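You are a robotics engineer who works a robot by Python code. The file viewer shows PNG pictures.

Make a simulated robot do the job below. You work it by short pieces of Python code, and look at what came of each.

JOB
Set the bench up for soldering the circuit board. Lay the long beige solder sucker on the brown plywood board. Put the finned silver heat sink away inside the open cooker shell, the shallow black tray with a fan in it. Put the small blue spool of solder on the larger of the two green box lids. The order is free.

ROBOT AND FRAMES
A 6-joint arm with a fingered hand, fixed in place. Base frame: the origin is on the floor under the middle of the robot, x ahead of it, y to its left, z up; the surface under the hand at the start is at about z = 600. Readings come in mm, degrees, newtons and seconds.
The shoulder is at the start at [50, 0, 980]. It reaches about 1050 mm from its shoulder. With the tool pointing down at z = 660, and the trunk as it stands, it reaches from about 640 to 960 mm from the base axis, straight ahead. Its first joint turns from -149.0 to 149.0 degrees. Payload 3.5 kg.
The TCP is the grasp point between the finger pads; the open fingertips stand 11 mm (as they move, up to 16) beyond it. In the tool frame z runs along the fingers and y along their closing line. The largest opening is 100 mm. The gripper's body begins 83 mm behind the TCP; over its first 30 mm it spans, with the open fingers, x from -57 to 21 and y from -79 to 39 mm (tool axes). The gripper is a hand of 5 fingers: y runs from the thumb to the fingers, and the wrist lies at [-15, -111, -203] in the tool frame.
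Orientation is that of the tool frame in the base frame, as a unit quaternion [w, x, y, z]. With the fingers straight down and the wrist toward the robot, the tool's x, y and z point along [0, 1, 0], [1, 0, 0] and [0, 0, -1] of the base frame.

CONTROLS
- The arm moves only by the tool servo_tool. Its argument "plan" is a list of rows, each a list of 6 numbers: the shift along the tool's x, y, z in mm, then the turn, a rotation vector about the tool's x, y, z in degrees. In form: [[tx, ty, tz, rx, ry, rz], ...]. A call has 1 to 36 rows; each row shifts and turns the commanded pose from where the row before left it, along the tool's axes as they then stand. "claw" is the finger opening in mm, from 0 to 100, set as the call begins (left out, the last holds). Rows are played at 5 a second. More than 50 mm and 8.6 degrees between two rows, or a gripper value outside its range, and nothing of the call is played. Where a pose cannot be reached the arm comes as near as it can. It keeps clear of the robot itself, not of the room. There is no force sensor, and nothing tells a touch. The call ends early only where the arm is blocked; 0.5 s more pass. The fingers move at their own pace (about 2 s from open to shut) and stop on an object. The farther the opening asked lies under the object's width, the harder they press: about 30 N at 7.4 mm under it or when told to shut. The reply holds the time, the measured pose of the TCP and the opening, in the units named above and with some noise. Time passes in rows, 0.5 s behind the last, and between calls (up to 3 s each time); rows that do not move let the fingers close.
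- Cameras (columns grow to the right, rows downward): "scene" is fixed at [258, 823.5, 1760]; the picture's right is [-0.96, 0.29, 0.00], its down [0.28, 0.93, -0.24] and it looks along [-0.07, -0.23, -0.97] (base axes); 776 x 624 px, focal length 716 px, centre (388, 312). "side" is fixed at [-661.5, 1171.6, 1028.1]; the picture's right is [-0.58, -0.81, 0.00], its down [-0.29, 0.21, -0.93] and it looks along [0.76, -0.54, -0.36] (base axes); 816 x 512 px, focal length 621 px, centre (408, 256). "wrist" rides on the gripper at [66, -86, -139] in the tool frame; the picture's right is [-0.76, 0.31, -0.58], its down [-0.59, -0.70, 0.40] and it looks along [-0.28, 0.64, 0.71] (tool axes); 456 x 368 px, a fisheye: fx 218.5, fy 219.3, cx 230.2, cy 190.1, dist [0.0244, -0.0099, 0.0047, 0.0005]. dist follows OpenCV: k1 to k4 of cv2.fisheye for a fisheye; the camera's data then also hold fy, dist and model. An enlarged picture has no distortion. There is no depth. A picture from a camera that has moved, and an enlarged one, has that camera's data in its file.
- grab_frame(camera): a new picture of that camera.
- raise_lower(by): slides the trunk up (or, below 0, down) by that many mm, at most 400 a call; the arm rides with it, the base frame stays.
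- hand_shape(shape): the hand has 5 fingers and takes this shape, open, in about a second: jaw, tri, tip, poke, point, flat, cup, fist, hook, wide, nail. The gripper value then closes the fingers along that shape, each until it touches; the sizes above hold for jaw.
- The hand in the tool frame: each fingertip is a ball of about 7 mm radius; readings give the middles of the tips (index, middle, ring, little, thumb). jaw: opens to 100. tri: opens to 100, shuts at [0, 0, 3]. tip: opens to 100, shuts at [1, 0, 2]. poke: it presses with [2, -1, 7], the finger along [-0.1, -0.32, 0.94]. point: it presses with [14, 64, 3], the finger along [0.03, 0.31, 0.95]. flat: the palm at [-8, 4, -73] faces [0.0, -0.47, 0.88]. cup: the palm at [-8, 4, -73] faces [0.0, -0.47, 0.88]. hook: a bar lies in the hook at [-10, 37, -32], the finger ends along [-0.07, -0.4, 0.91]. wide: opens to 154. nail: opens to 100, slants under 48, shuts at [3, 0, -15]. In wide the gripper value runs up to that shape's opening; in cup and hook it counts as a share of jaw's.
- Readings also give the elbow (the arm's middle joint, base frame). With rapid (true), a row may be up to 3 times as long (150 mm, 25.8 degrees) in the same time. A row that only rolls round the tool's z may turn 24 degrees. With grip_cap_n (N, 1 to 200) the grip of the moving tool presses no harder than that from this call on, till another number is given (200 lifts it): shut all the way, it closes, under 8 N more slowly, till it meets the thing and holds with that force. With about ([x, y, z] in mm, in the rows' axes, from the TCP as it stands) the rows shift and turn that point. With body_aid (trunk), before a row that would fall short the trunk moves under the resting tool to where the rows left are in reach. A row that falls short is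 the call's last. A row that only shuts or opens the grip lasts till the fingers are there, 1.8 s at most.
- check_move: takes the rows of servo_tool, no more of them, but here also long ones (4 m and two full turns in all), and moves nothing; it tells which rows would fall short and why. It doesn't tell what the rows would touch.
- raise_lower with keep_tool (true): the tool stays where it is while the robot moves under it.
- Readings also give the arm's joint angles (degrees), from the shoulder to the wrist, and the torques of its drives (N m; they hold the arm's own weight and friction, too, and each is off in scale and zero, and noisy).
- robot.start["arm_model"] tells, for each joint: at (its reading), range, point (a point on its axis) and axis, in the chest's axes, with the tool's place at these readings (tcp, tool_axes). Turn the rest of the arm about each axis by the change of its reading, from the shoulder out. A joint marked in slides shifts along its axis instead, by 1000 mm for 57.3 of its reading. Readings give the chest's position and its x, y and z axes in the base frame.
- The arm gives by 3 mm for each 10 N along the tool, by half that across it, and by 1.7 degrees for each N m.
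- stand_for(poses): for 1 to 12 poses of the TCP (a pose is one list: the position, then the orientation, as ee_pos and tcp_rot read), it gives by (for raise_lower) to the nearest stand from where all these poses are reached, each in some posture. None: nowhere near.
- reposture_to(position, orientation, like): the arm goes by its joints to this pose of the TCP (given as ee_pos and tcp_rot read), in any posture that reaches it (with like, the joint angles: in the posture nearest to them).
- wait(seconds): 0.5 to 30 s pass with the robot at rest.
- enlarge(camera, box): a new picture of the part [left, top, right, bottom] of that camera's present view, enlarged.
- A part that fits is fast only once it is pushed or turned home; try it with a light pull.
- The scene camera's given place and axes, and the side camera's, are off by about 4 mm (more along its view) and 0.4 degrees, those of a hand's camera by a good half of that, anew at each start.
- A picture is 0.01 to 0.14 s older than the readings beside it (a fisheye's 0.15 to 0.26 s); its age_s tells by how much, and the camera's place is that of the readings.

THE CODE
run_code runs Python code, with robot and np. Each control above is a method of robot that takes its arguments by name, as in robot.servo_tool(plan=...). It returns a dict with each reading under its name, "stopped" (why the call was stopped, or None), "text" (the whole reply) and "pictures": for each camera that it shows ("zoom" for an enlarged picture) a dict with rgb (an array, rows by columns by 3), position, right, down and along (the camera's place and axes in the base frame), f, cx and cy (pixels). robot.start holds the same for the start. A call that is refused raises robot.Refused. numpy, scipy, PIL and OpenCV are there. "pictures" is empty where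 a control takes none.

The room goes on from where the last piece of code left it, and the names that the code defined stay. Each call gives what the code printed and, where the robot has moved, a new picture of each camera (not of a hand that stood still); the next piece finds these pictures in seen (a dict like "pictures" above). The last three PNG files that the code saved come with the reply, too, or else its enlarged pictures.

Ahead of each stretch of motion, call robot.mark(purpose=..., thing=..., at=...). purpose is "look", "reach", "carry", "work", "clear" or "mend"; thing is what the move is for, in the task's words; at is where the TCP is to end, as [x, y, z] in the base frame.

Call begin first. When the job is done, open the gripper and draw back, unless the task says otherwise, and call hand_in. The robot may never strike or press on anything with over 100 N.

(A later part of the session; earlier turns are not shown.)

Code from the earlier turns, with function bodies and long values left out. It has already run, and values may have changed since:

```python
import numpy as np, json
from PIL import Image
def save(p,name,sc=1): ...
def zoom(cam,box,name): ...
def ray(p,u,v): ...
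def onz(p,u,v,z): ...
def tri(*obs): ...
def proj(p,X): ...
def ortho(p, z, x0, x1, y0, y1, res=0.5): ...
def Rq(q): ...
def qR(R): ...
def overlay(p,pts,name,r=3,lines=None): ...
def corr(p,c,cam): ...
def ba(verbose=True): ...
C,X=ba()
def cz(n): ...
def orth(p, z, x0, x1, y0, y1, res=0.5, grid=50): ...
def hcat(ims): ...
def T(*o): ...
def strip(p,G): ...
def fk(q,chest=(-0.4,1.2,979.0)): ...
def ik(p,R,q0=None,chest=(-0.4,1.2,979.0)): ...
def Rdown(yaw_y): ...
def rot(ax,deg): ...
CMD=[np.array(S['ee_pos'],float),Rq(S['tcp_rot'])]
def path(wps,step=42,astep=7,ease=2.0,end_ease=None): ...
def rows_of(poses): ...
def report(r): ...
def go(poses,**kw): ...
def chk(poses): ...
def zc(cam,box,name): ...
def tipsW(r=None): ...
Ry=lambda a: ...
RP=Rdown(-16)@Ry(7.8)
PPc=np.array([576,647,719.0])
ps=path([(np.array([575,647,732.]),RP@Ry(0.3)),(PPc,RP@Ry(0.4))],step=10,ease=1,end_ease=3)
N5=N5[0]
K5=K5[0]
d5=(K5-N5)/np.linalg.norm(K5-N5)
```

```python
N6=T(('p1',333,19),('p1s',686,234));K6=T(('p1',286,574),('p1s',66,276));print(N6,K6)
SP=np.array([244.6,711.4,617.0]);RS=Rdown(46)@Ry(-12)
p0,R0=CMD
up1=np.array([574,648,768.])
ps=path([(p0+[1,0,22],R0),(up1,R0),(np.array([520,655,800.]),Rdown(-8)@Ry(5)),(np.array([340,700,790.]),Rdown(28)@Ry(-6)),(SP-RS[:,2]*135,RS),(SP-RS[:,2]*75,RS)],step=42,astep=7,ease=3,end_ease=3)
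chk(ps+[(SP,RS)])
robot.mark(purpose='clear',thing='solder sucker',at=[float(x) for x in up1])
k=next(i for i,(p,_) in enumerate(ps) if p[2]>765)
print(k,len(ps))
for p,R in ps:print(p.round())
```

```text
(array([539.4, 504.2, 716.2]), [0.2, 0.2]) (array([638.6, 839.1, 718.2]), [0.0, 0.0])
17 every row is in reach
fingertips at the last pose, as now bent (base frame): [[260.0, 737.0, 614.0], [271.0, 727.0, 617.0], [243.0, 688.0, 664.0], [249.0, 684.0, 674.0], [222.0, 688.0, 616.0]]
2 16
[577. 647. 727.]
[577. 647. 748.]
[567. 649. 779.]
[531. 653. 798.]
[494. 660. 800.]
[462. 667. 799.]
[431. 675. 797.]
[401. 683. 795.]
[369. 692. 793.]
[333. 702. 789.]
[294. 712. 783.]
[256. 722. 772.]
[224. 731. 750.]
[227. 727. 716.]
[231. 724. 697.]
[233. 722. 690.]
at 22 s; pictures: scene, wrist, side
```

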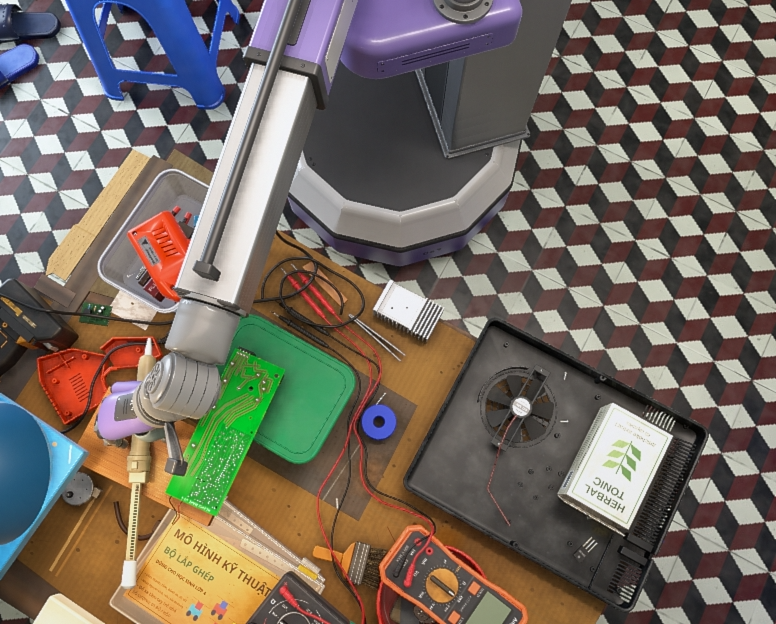

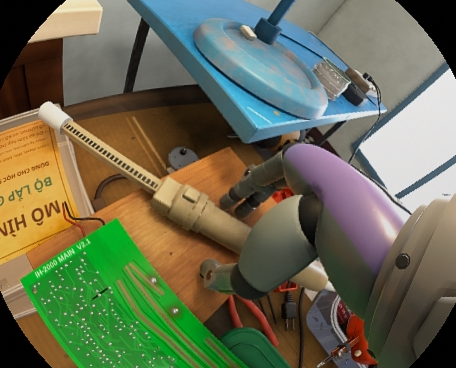

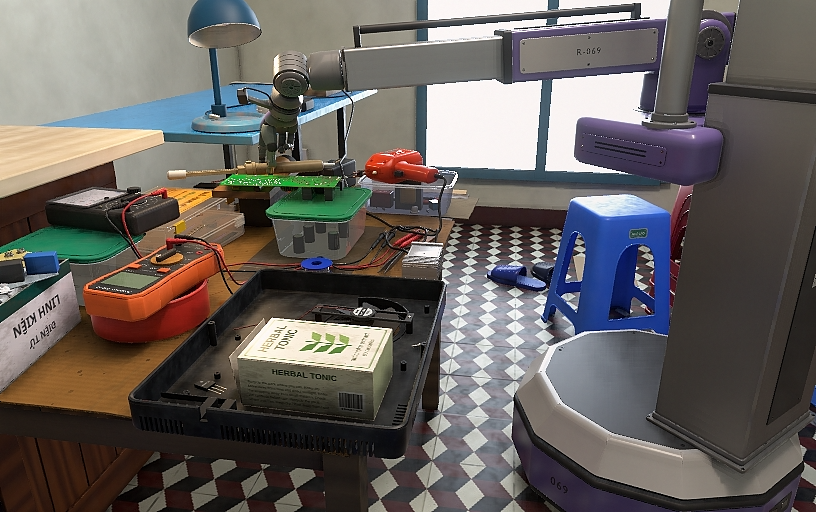

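```python
up1=np.array([568,649,768.])
robot.mark(purpose='clear',thing='solder sucker',at=[float(x) for x in up1])
r=go(path([(p0+[1,0,24],R0),(up1,R0)],step=25,ease=2,end_ease=1),claw=56)
robot.mark(purpose='reach',thing='spool of solder',at=[float(x) for x in SP])
ps=path([(np.array([490,660,780.]),Rdown(-2)@Ry(3)),(np.array([330,702,770.]),Rdown(32)@Ry(-8)),(SP-RS[:,2]*118+[10,0,0],RS),(SP-RS[:,2]*70,RS)],step=42,astep=7.5,ease=1.5,end_ease=3)
r=go(ps,claw=72)
zc('scene',[20,330,300,610],'p1');zc('side',[240,170,400,300],'q1s');zc('wrist',[140,140,320,320],'q1w')
ring=lambda c,rad,n=40:np.array([np.array(c)+rad*np.array([np.cos(a),np.sin(a),0]) for a in np.linspace(0,2*np.pi,n)])
tg=SP+np.array(r['fingertips'])@RS.T
overlay(cz('q1w'),[X['spool'],*tg[[0,1,4]]],'q1w.png',lines=[ring(X['spool'],27)])
overlay(cz('q1s'),[X['spool'],*tg[[0,1,4]],*tipsW()],'q1s.png',lines=[ring(X['spool'],27)])
print(tg.round(1))
```

```text
stopped None pos [566.1, 648.4, 771.1] err [-1.9 -0.6  3.1] [ 0.2 -0.  -0.1] w 57.0
tips [[8.2, 34.9, 3.9], [-8.3, 35.1, 3.1], [-23.4, -17.1, -41.5], [-33.1, -16.1, -48.9], [0.3, -36.3, 2.1]]
q [-58.0, 89.3, 0.0, 15.4, -34.8, -73.3, 82.4] tq [3.2, 19.86, 1.11, -0.07, -0.87, 0.36, 0.13] chest [0.6, 2.3, 979.8]
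stopped None pos [232.2, 722.9, 688.7] err [-1.9  1.4  3.2] [ 0.2 -0.4 -0. ] w 68.2
tips [[8.2, 42.6, 3.5], [-8.3, 43.8, 3.9], [-23.4, -17.1, -41.5], [-33.1, -16.1, -48.9], [-0.1, -43.3, 3.6]]
q [-82.6, 82.4, 0.0, 10.9, -34.6, -60.7, 44.1] tq [2.67, 17.73, 0.98, -4.11, -0.83, 0.47, 0.15] chest [-1.2, 2.4, 979.4]
p1 (624, 776, 3) 1595.7 864.7 -40.1
q1s (512, 816, 3) 2446.8 754.6 338.7
q1w (456, 456, 3) 460.8 228.4 120.5
[[268.9 747.1 611.9]
 [281.4 736.7 614.9]
 [243.  689.2 662.5]
 [249.4 684.4 671.7]
 [215.1 679.7 613.5]]
at 26 s; pictures: scene, wrist, side, p1.png, q1w.png, q1s.png
```

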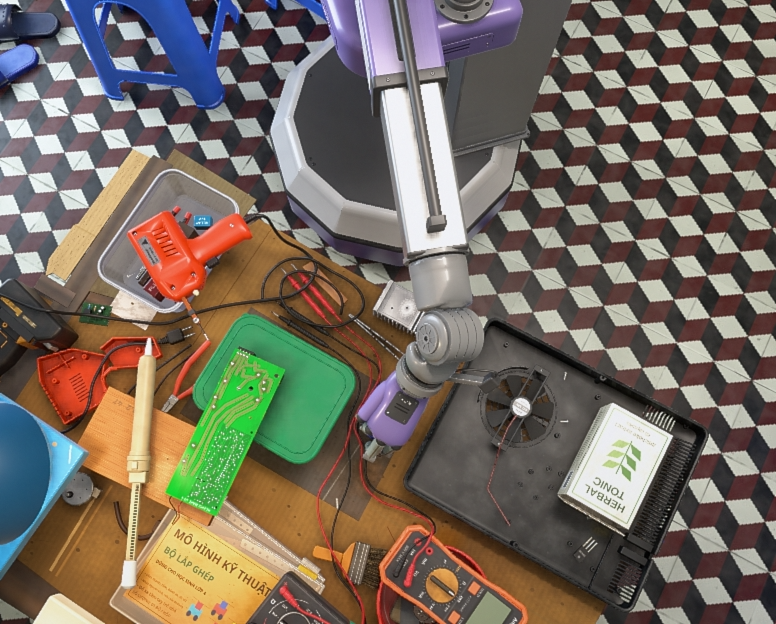

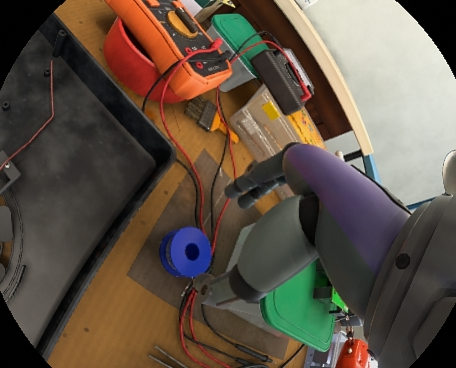

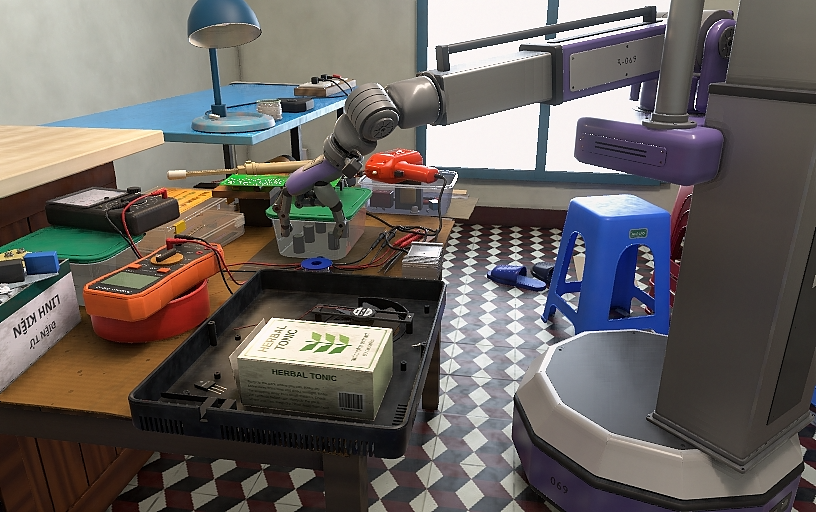

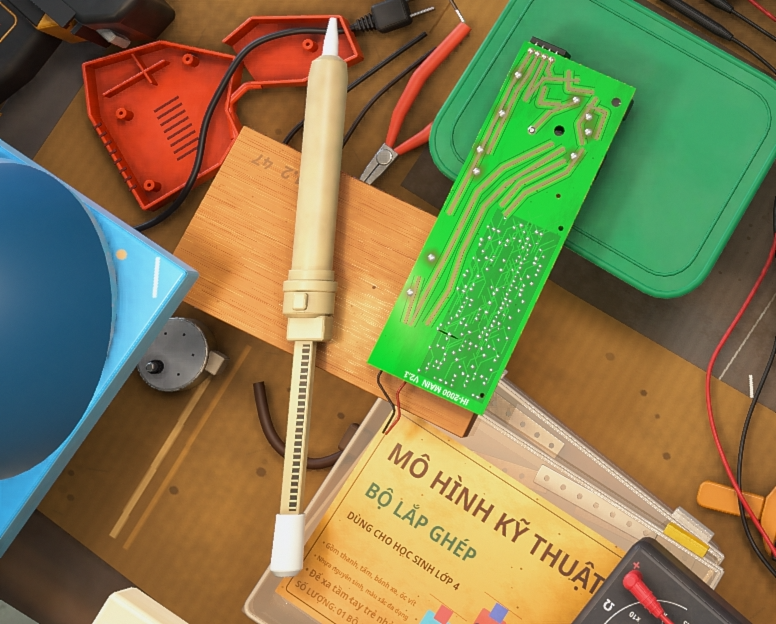

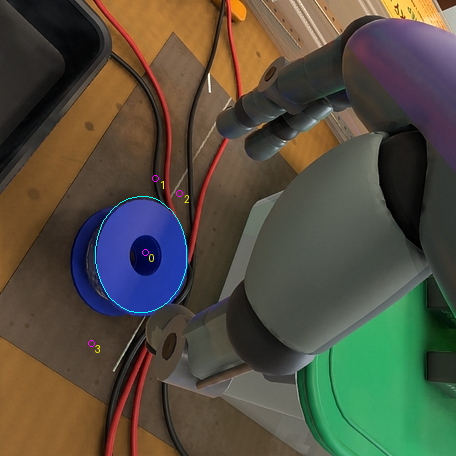

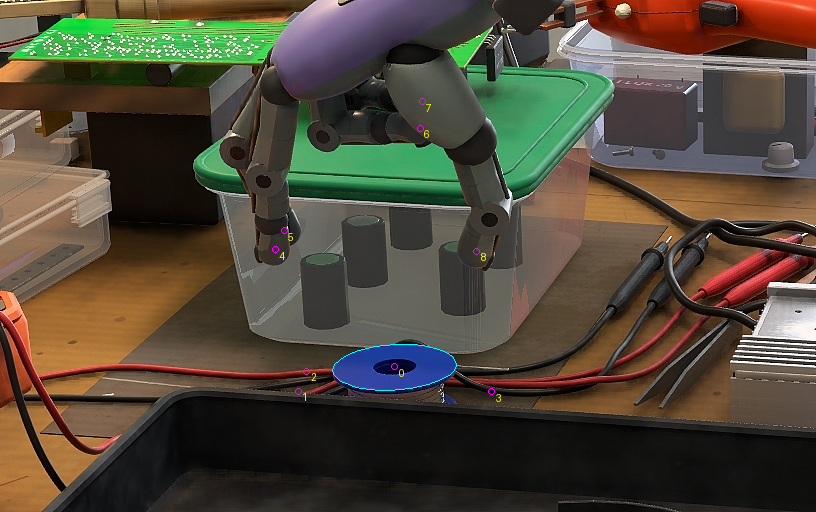

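```python
zc('wrist',[160,170,250,310],'q2w')
ims=[]
for z in (602,608):
    ims.append(hcat([orth(cz('sp'),z,190,320,660,780,0.33,20),orth(cz('sp_w'),z,190,320,660,780,0.33,20),orth(cz('q2w'),z,190,320,660,780,0.33,20)]))
Image.fromarray(np.vstack([np.array(i) for i in ims])).save('o1.png')
```

```text
q2w (456, 456, 3) 631.6 312.4 59.8
at 26 s; pictures: q2w.png, o1.png
```

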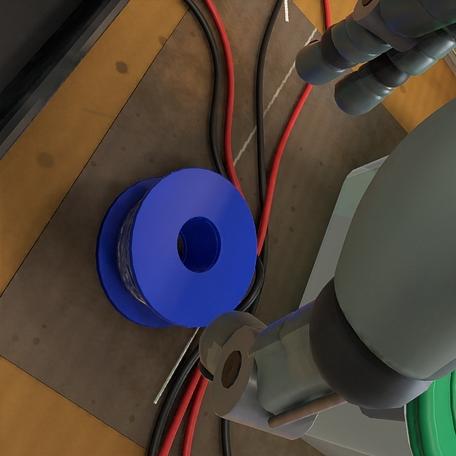

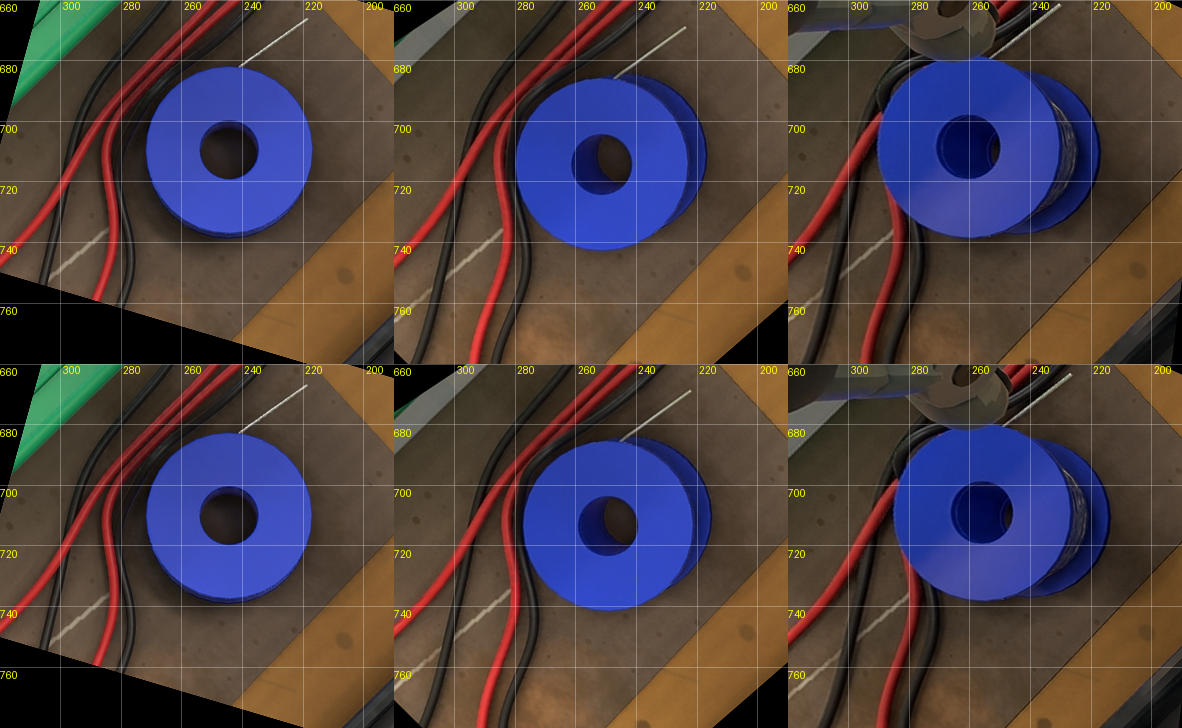

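```python
SPc=SP+np.array([1.0,-0.7,-1.0])
r=go(path([(SPc,RS)],step=24,ease=1,end_ease=3))
zc('side',[240,190,400,300],'q1s');zc('wrist',[140,140,320,320],'q1w');zc('scene',[300,330,460,480],'q1')
overlay(cz('q1w'),[X['spool'],*tipsW()],'q1w.png',lines=[ring(X['spool'],27)])
print(tipsW().round(1))
```

```text
stopped None pos [244.9, 709.9, 619.0] err [-0.7 -0.8  3. ] [ 0.2 -0.4 -0. ] w 68.2
tips [[8.2, 42.6, 3.5], [-8.3, 43.8, 3.9], [-23.4, -17.1, -41.5], [-33.1, -16.1, -48.9], [-0.1, -43.3, 3.6]]
q [-81.5, 76.4, 0.0, 11.0, -36.4, -55.2, 47.1] tq [2.68, 17.75, 0.56, -6.6, -0.83, 0.44, 0.19] chest [-1.2, 2.4, 979.4]
q1s (512, 816, 3) 2891.7 817.6 307.2
q1w (456, 456, 3) 460.8 228.4 120.5
q1 (624, 776, 3) 2978.6 421.3 -74.9
[[269.3 745.6 614.2]
 [281.8 735.2 617.3]
 [243.  687.5 664.4]
 [249.3 682.7 673.6]
 [215.4 678.2 615.2]]
at 28 s; pictures: scene, wrist, side, q1s.png, q1.png, q1w.png
```

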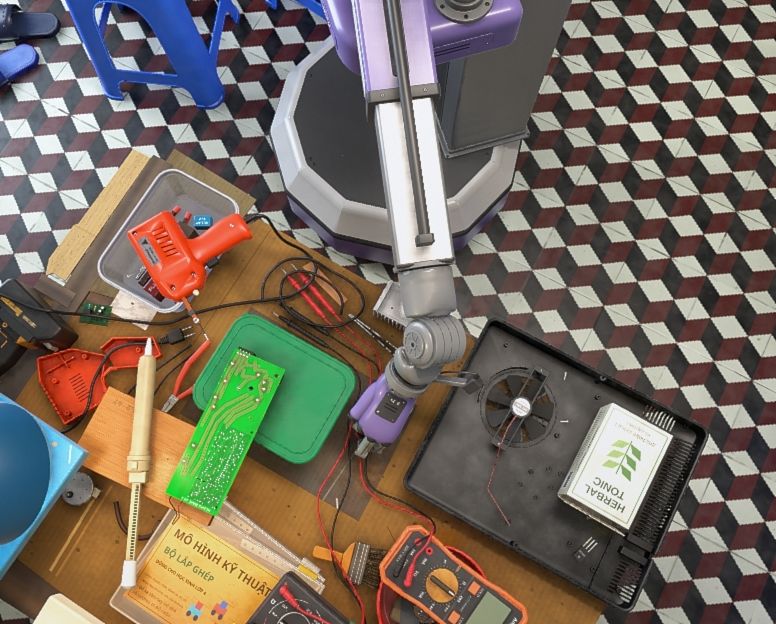

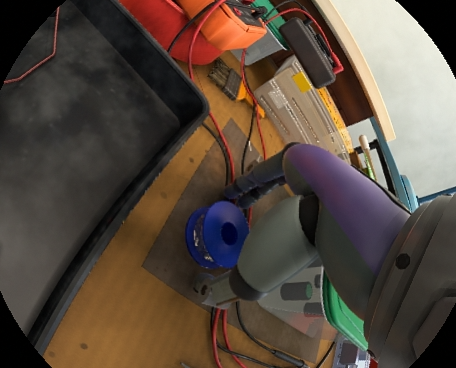

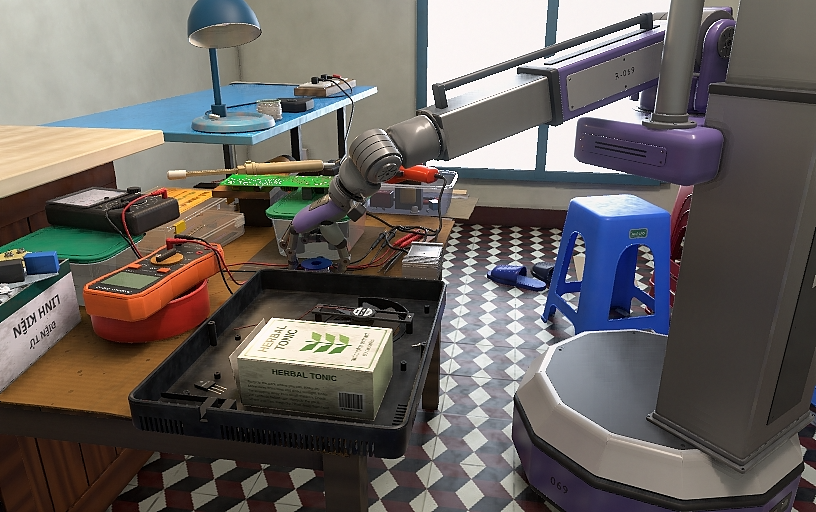

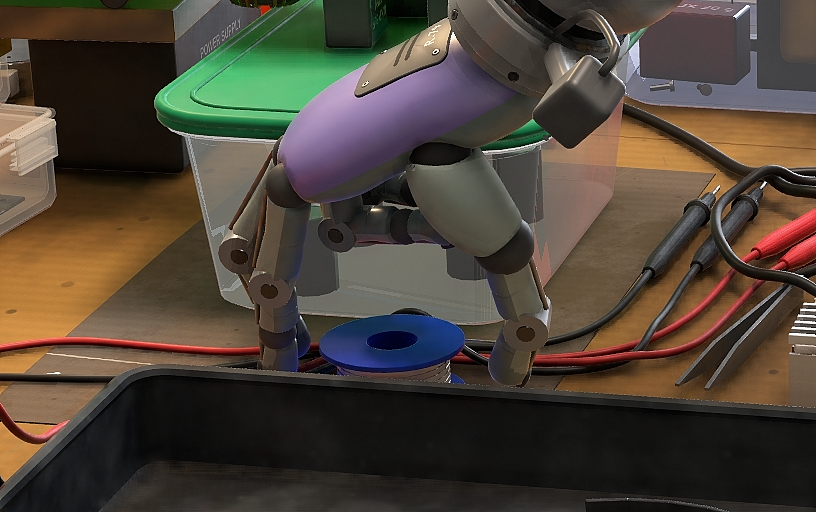

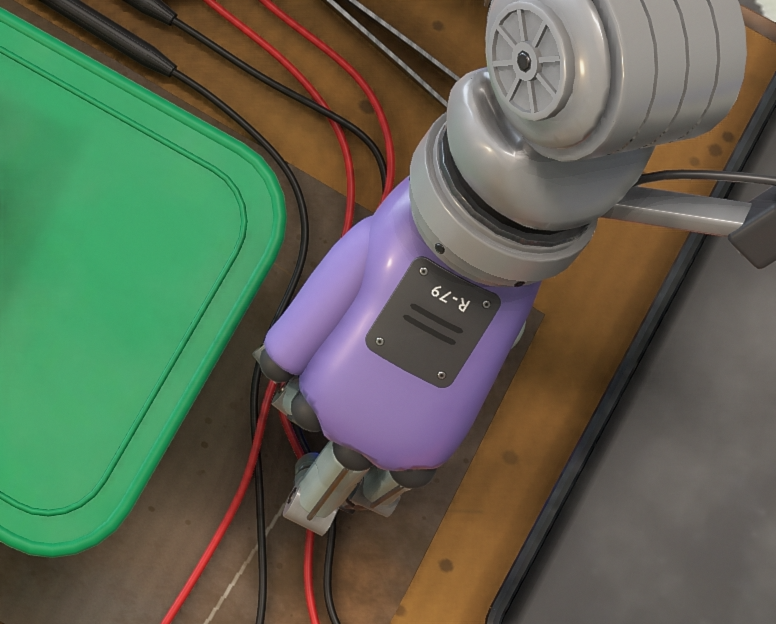

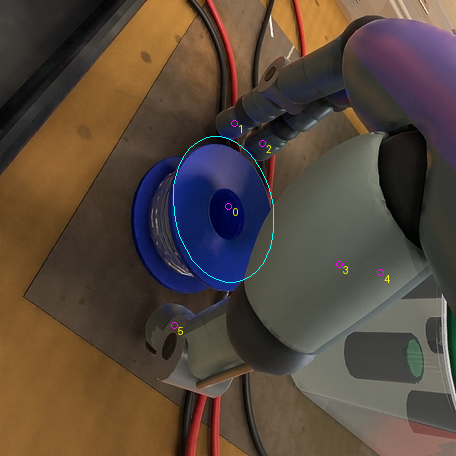

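```python
SPd=SPc+np.array([-0.7,-0.7,-2.2])
r=go([(SPd,RS),(SPd,RS),(SPd,RS),(SPd,RS),(SPd,RS)],claw=0,grip_cap_n=14)
zc('side',[260,210,380,290],'q1s');zc('wrist',[160,160,300,300],'q1w')
overlay(cz('q1w'),[X['spool'],*tipsW()],'q1w.png',lines=[ring(X['spool'],27)])
overlay(cz('q1s'),[X['spool'],*tipsW()],'q1s.png',lines=[ring(X['spool'],27)])
print(tipsW().round(1))
```

```text
stopped None pos [243.6, 709.8, 617.9] err [-1.3 -0.2  4.1] [ 0.2 -0.2  0.1] w 47.4
tips [[9.1, 28.0, 3.6], [-7.4, 30.6, 3.5], [-23.4, -17.1, -41.5], [-33.1, -16.1, -48.9], [0.2, -35.6, 3.0]]
q [-81.5, 76.2, 0.0, 11.1, -36.5, -55.1, 47.3] tq [2.52, 17.25, 0.79, -6.4, -0.87, 0.41, 0.18] chest [-1.2, 2.4, 979.4]
q1s (512, 816, 3) 3976.1 971.2 294.4
q1w (456, 456, 3) 632.1 228.6 94.5
[[257.2 735.6 612.6]
 [270.6 726.3 616.2]
 [241.8 687.5 663.3]
 [248.2 682.6 672.5]
 [219.2 683.9 614.8]]
at 29 s; pictures: scene, wrist, side, q1w.png, q1s.png
```

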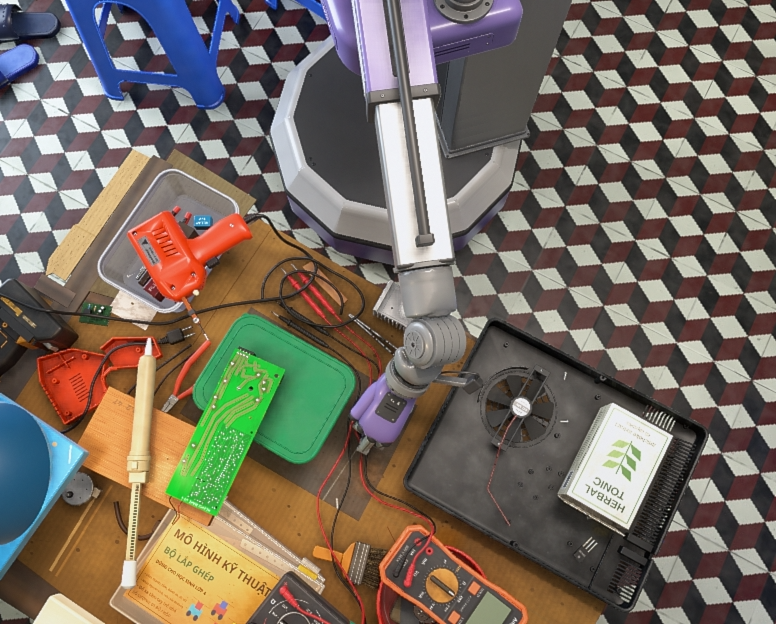

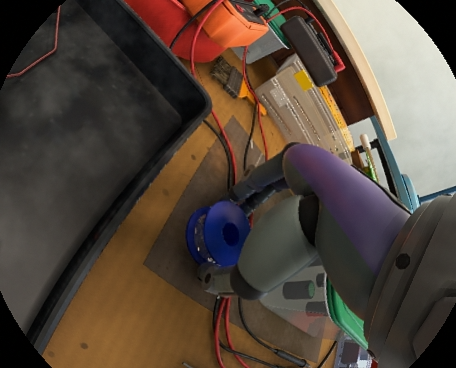

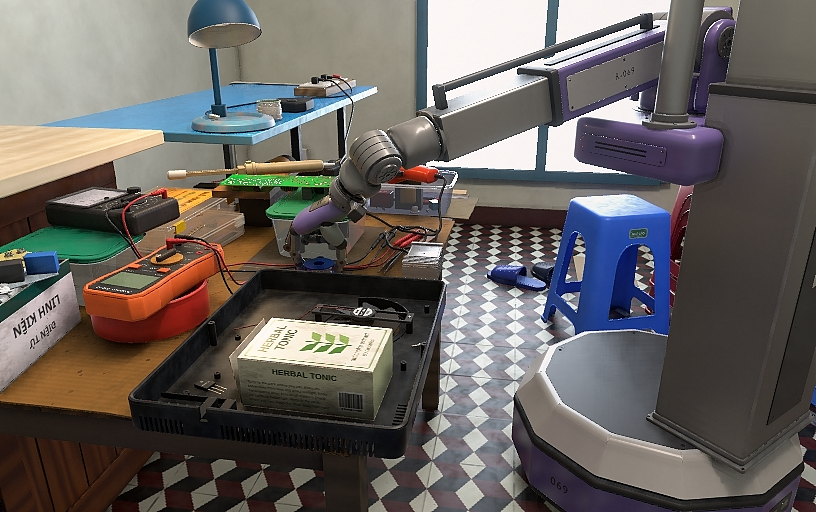

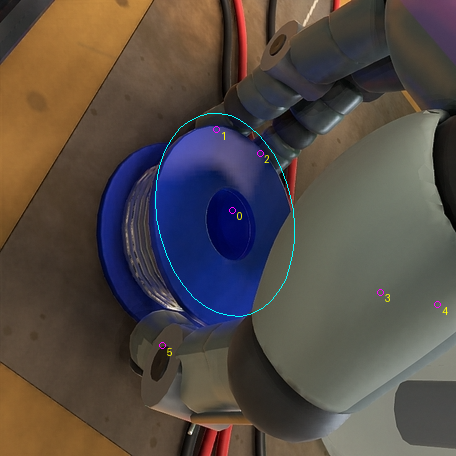

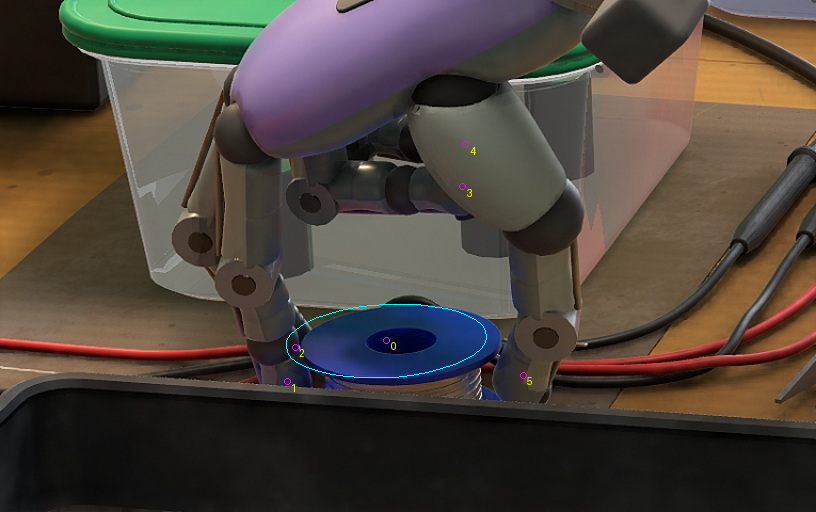

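```python
LID=np.array([334.5,669,690+17.0])
robot.mark(purpose='carry',thing='spool of solder',at=[float(x) for x in LID])
xh=Rdown(46)[:,0]
r=go(path([(SPd+xh*4+[0,0,8],RS),(SPd+xh*10+[0,0,30],RS),(SPd+xh*10+[0,0,62],RS)],step=22,ease=2.5,end_ease=1))
zc('side',[250,180,400,290],'q1s');zc('wrist',[140,140,320,330],'q1w')
```

```text
stopped None pos [237.7, 716.5, 678.4] err [-0.  -0.4  2.6] [ 0.2 -0.2  0.1] w 43.2
tips [[9.1, 28.0, 3.6], [-9.0, 27.7, 3.8], [-23.0, -20.4, -55.0], [-32.7, -16.9, -62.7], [-0.2, -33.6, 3.4]]
q [-82.1, 81.4, 0.0, 10.7, -34.7, -59.7, 44.2] tq [3.01, 17.96, 0.73, -4.84, -0.86, 0.58, 0.16] chest [-1.2, 2.5, 979.4]
q1s (512, 816, 3) 2891.7 794.3 353.7
q1w (456, 456, 3) 442.9 228.4 108.7
at 31 s; pictures: scene, wrist, side, q1s.png, q1w.png
```

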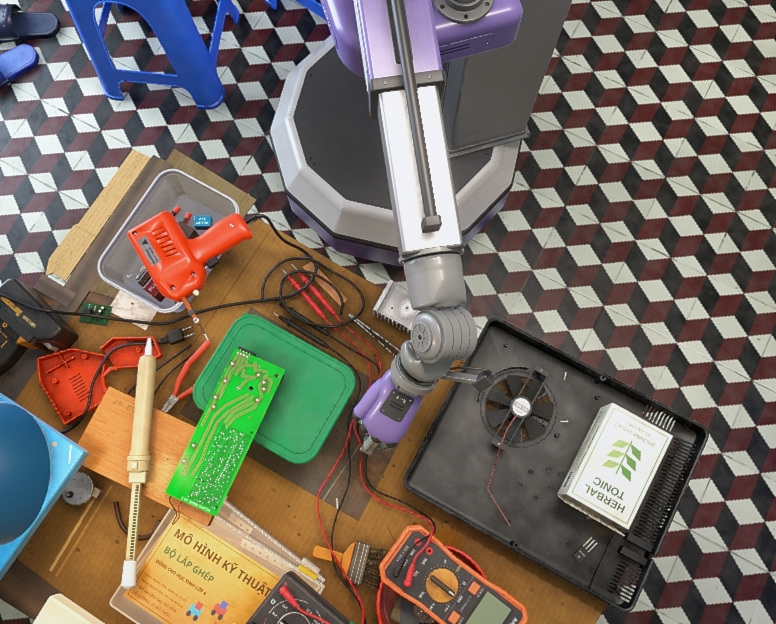

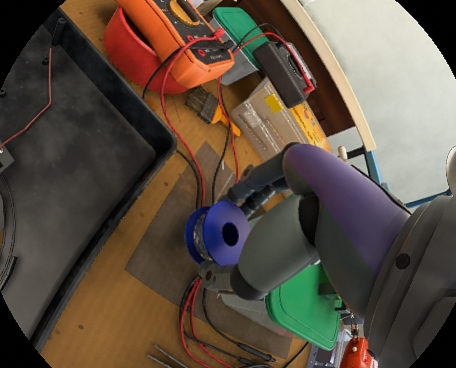

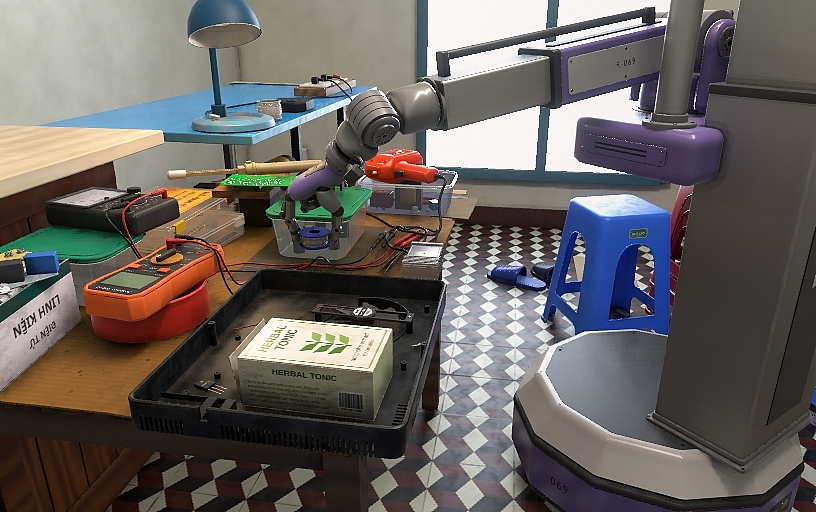

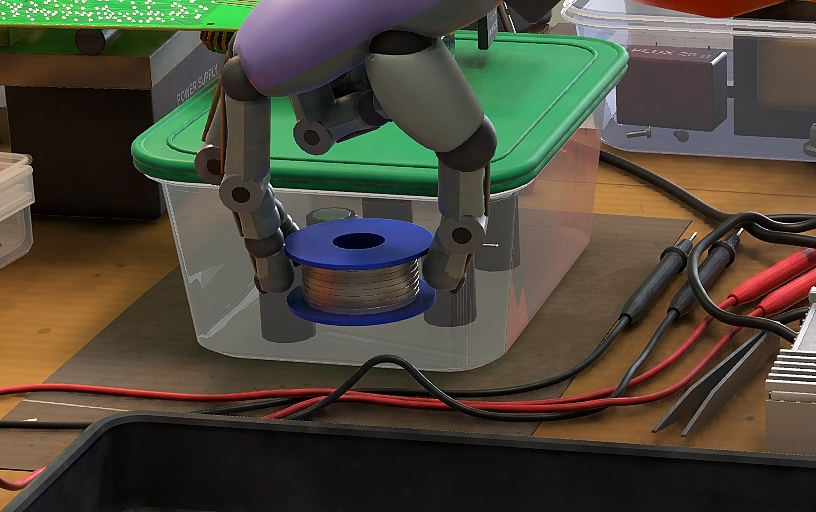

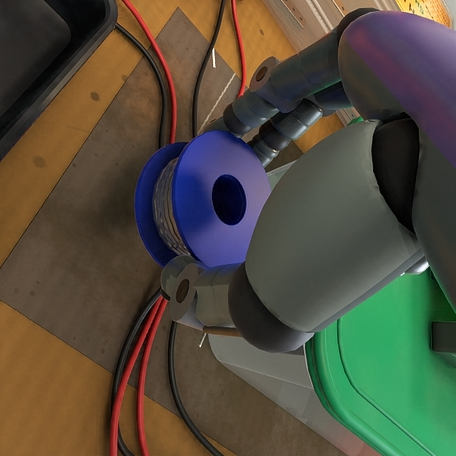

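```python
c=T(('q1s',358.5,241),('q1w',229,200));print(c);c=c[0]
off=c-CMD[0];print('top centre from commanded tcp',off)
top_target=np.array([334,667,690+23.3])
LIDc=top_target-off;print(LIDc)
ps=path([(CMD[0]+[2,-1,42],RS),(np.array([280,695,742.]),RS),(LIDc+[-4,2,28],RS),(LIDc+[0,0,6],RS)],step=26,ease=1.5,end_ease=4)
for p,_ in ps:print(p.round())
r=go(ps)
zc('side',[250,165,380,255],'q1s');zc('wrist',[140,140,320,330],'q1w')
```

```text
(array([239.7, 714.5, 682.5]), [0.5, 0.5])
top centre from commanded tcp [ 1.993398  -2.4465837  6.7      ]
[332.006602  669.4465837 706.6      ]
[238. 717. 684.]
[239. 716. 707.]
[246. 712. 728.]
[265. 703. 739.]
[286. 692. 742.]
[307. 682. 740.]
[325. 673. 736.]
[331. 670. 724.]
[332. 669. 716.]
[332. 669. 713.]
stopped None pos [331.3, 669.2, 715.2] err [-0.7 -0.2  2.6] [ 0.3 -0.3 -0. ] w 43.2
tips [[9.5, 27.0, 3.7], [-8.8, 27.2, 3.9], [-23.0, -20.4, -55.0], [-32.7, -16.9, -62.7], [-0.2, -33.6, 3.4]]
q [-73.1, 84.3, 0.0, 8.9, -30.3, -57.3, 33.6] tq [2.04, 18.01, 0.81, -2.91, -0.9, 0.59, 0.2] chest [-1.0, 2.4, 979.4]
q1s (512, 816, 3) 3534.3 937.1 517.7
q1w (456, 456, 3) 442.9 228.4 108.7
at 34 s; pictures: scene, wrist, side, q1s.png, q1w.png
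```

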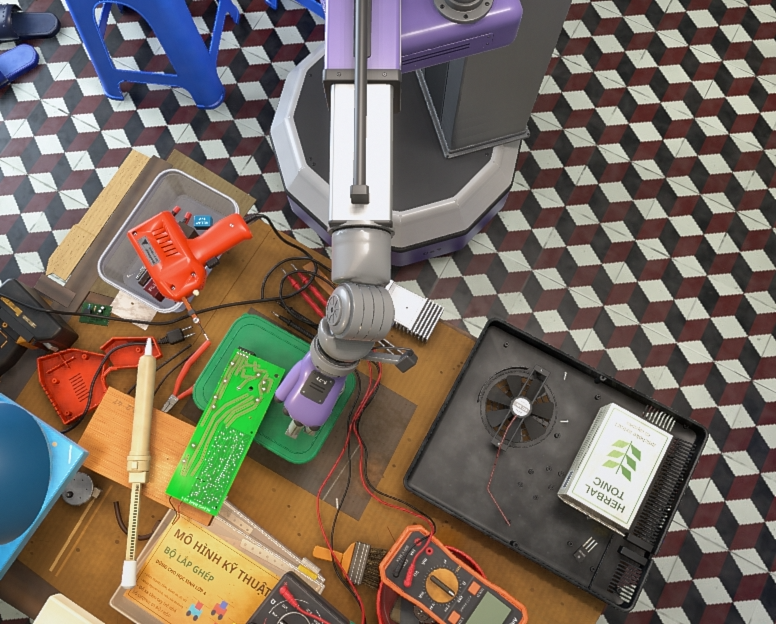

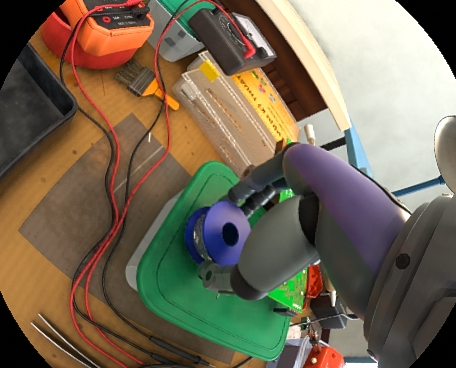

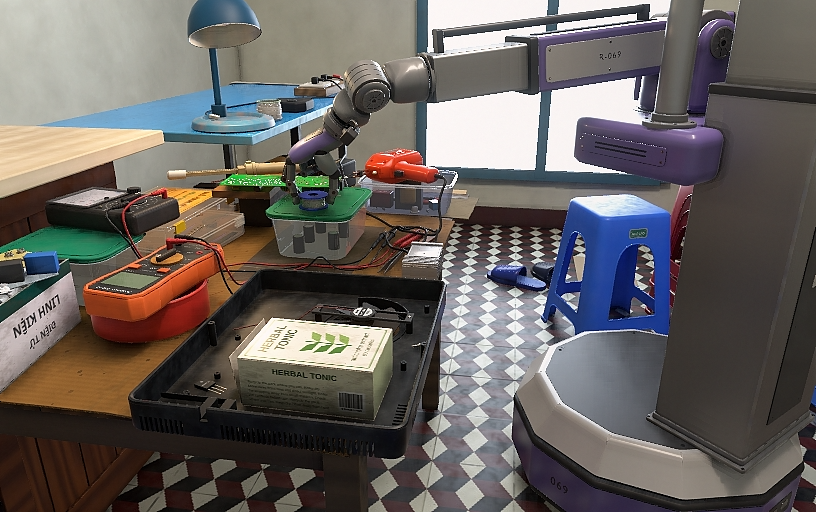

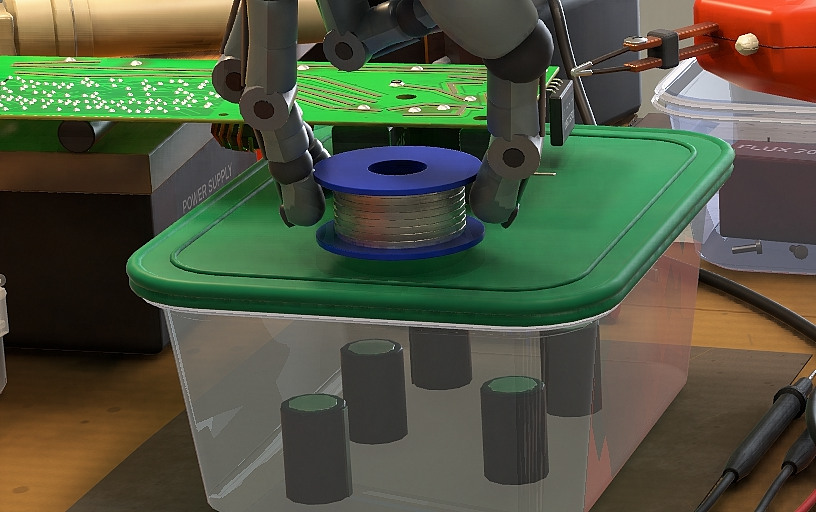

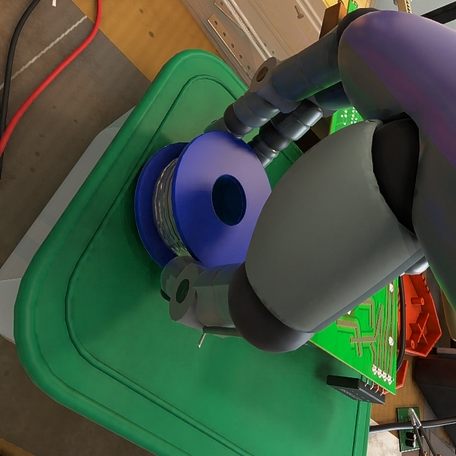

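```python
c=T(('q1s',397,167),('q1w',229,200));print(c)
dz=c[0][2]-23.5-689.7;print(dz)
pl=CMD[0]-[0,0,dz+0.6]
r=go([(CMD[0]*.45+pl*.55,RS),(CMD[0]*.1+pl*.9,RS),(pl,RS)])
zc('side',[250,165,380,255],'q1s')
```

```text
(array([327.3, 668.5, 720.6]), [0.8, 0.8])
7.399999999999977
stopped None pos [332.2, 668.7, 705.9] err [ 0.2 -0.7  1.3] [ 0.2 -0.1  0.1] w 43.2
tips [[9.5, 27.0, 3.7], [-8.8, 27.2, 3.9], [-23.0, -20.4, -55.0], [-32.7, -16.9, -62.7], [-0.2, -33.6, 3.4]]
q [-73.1, 83.6, 0.0, 9.0, -30.5, -56.7, 34.0] tq [1.95, 16.29, 0.92, -3.23, -0.77, 0.47, 0.2] chest [-1.0, 2.4, 979.4]
q1s (512, 816, 3) 3534.3 937.1 517.7
at 35 s; pictures: scene, wrist, side, q1s.png
```

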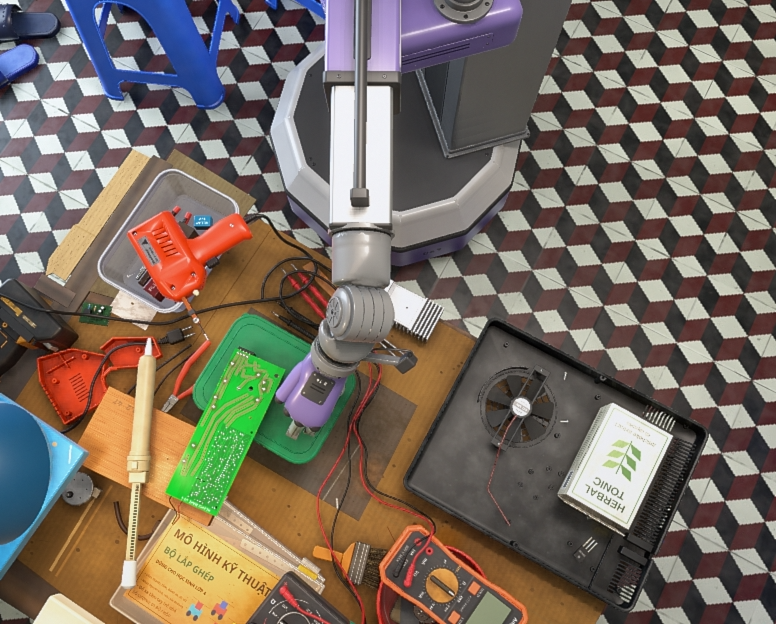

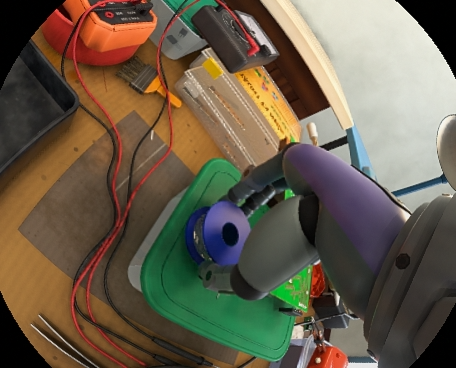

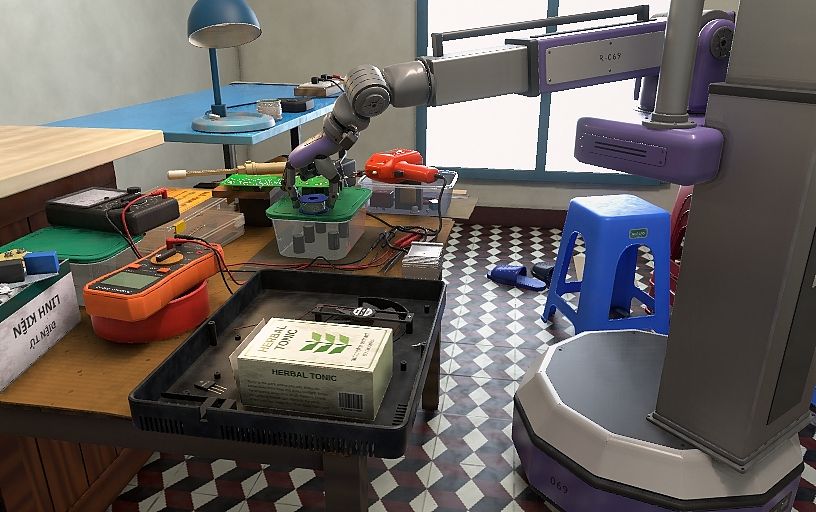

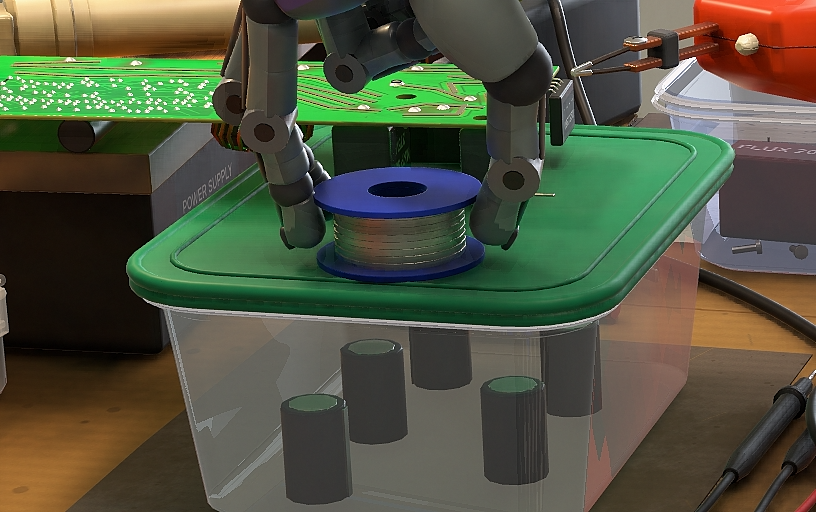

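```python
zc('scene',[395,385,545,535],'ty');zc('side',[200,255,380,345],'tys')
ims=[orth(cz('ty'),z,20,250,700,940,0.4,20) for z in (604,640)]
hcat(ims).save('o1.png')
```

```text
ty (624, 776, 3) 2978.6 46.9 -303.7
tys (512, 816, 3) 2816.4 942.9 56.5
at 35 s; pictures: ty.png, tys.png, o1.png
```

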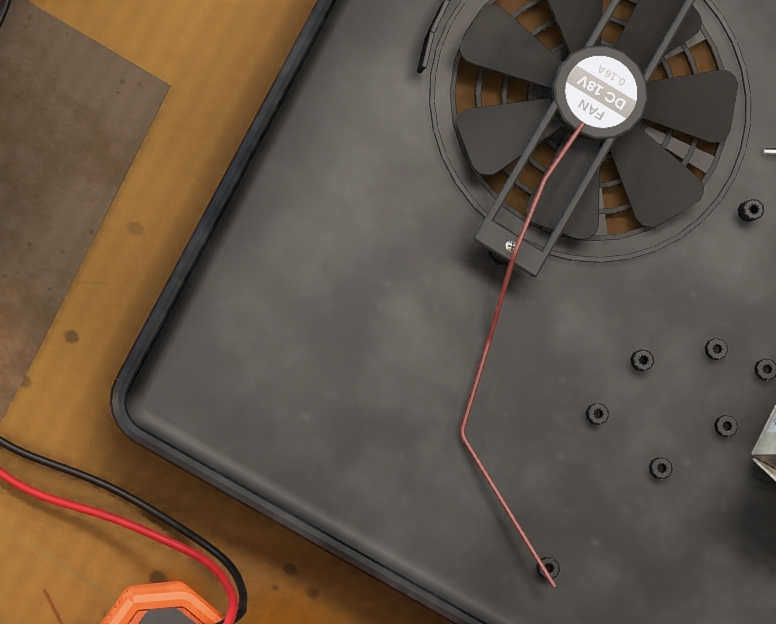

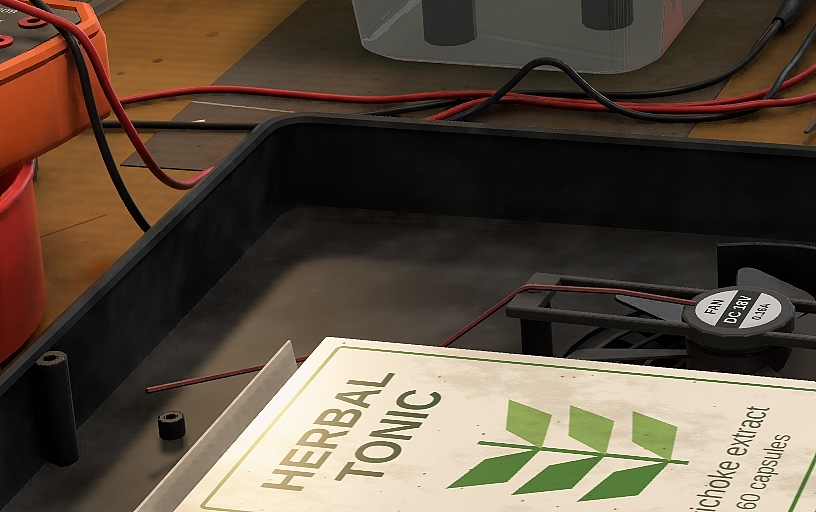

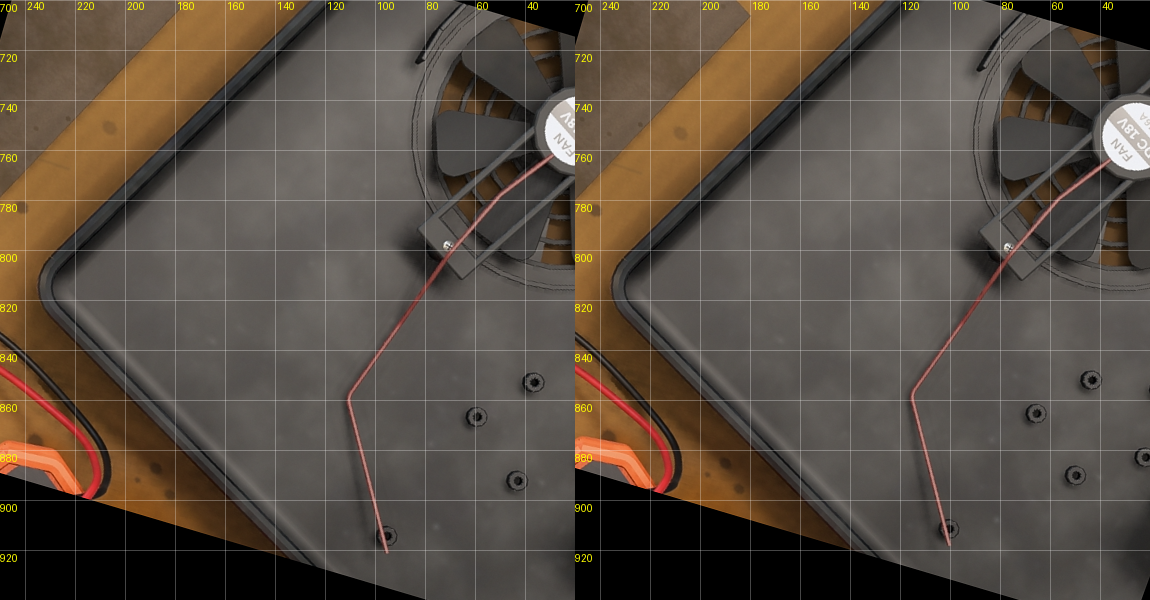

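```python
RH=Rdown(44.5)@Ry(-8)
HC=np.array([146.9,551.8,0])
HG=HC+Rdown(44.5)[:,1]*2.5+[0,0,624.0]
p0,R0=CMD
up2=p0+[-4,3,40]
ps1=[(p0,R0),(p0,R0)]+path([(p0+[-1,1,16],R0),(up2,R0)],step=22,ease=2,end_ease=1)
robot.mark(purpose='clear',thing='spool of solder',at=[float(x) for x in up2])
r=go(ps1,claw=82)
ps=path([(np.array([240,612,740.]),Rdown(45)@Ry(-10)),(HG-RH[:,2]*85+[12,8,0],RH),(HG-RH[:,2]*42,RH)],step=40,ease=1.5,end_ease=3)
chk(ps+[(HG,RH)])
robot.mark(purpose='reach',thing='heat sink',at=[float(x) for x in HG])
r=go(ps)
zc('side',[370,190,500,300],'h1s');zc('wrist',[120,130,320,330],'h1w');zc('scene',[180,290,440,500],'h1')
box=np.array([X['c1'],X['c2'],X['c2']+X['c3']-X['c1'],X['c3'],X['c1']])
tg=HG+np.array(r['fingertips'])@RH.T
overlay(cz('h1w'),[X['hole1'],X['hole2'],*tg[[0,1,4]]],'h1w.png',lines=[box])
overlay(cz('h1s'),[X['hole1'],X['hole2'],*tg[[0,1,4]],*tipsW()],'h1s.png',lines=[box])
```

```text
stopped None pos [326.0, 673.5, 744.8] err [-2.   1.1  0.2] [ 0.2 -0.1  0.1] w 82.5
tips [[9.2, 48.2, 1.8], [-9.0, 48.2, 4.0], [-22.6, -16.4, -40.8], [-33.2, -15.9, -49.4], [0.1, -48.2, 2.9]]
q [-73.6, 87.1, 0.0, 8.9, -29.6, -60.0, 32.5] tq [1.82, 17.5, 0.73, -1.51, -0.81, 0.51, 0.19] chest [-1.1, 2.3, 979.4]
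10 every row is in reach
fingertips at the last pose, as now bent (base frame): [[176.0, 593.0, 623.0], [189.0, 580.0, 623.0], [148.0, 529.0, 670.0], [155.0, 524.0, 679.0], [113.0, 519.0, 623.0]]
stopped None pos [143.5, 559.4, 668.7] err [-1.1  1.7  3.1] [ 0.1 -0.1 -0.3] w 82.5
tips [[9.2, 48.2, 1.8], [-9.0, 48.2, 4.0], [-22.6, -16.4, -40.8], [-33.2, -15.9, -49.4], [0.1, -48.2, 2.9]]
q [-89.5, 77.6, 0.0, 1.1, -36.1, -59.3, 56.4] tq [2.49, 13.56, 0.94, -6.13, -0.76, 0.32, 0.2] chest [-1.4, 2.1, 979.4]
h1s (512, 816, 3) 2891.7 282.3 307.2
h1w (456, 456, 3) 397.6 255.1 127.1
h1 (624, 776, 3) 2127.6 619.8 65.4
at 40 s; pictures: scene, wrist, side, h1.png, h1w.png, h1s.png
```

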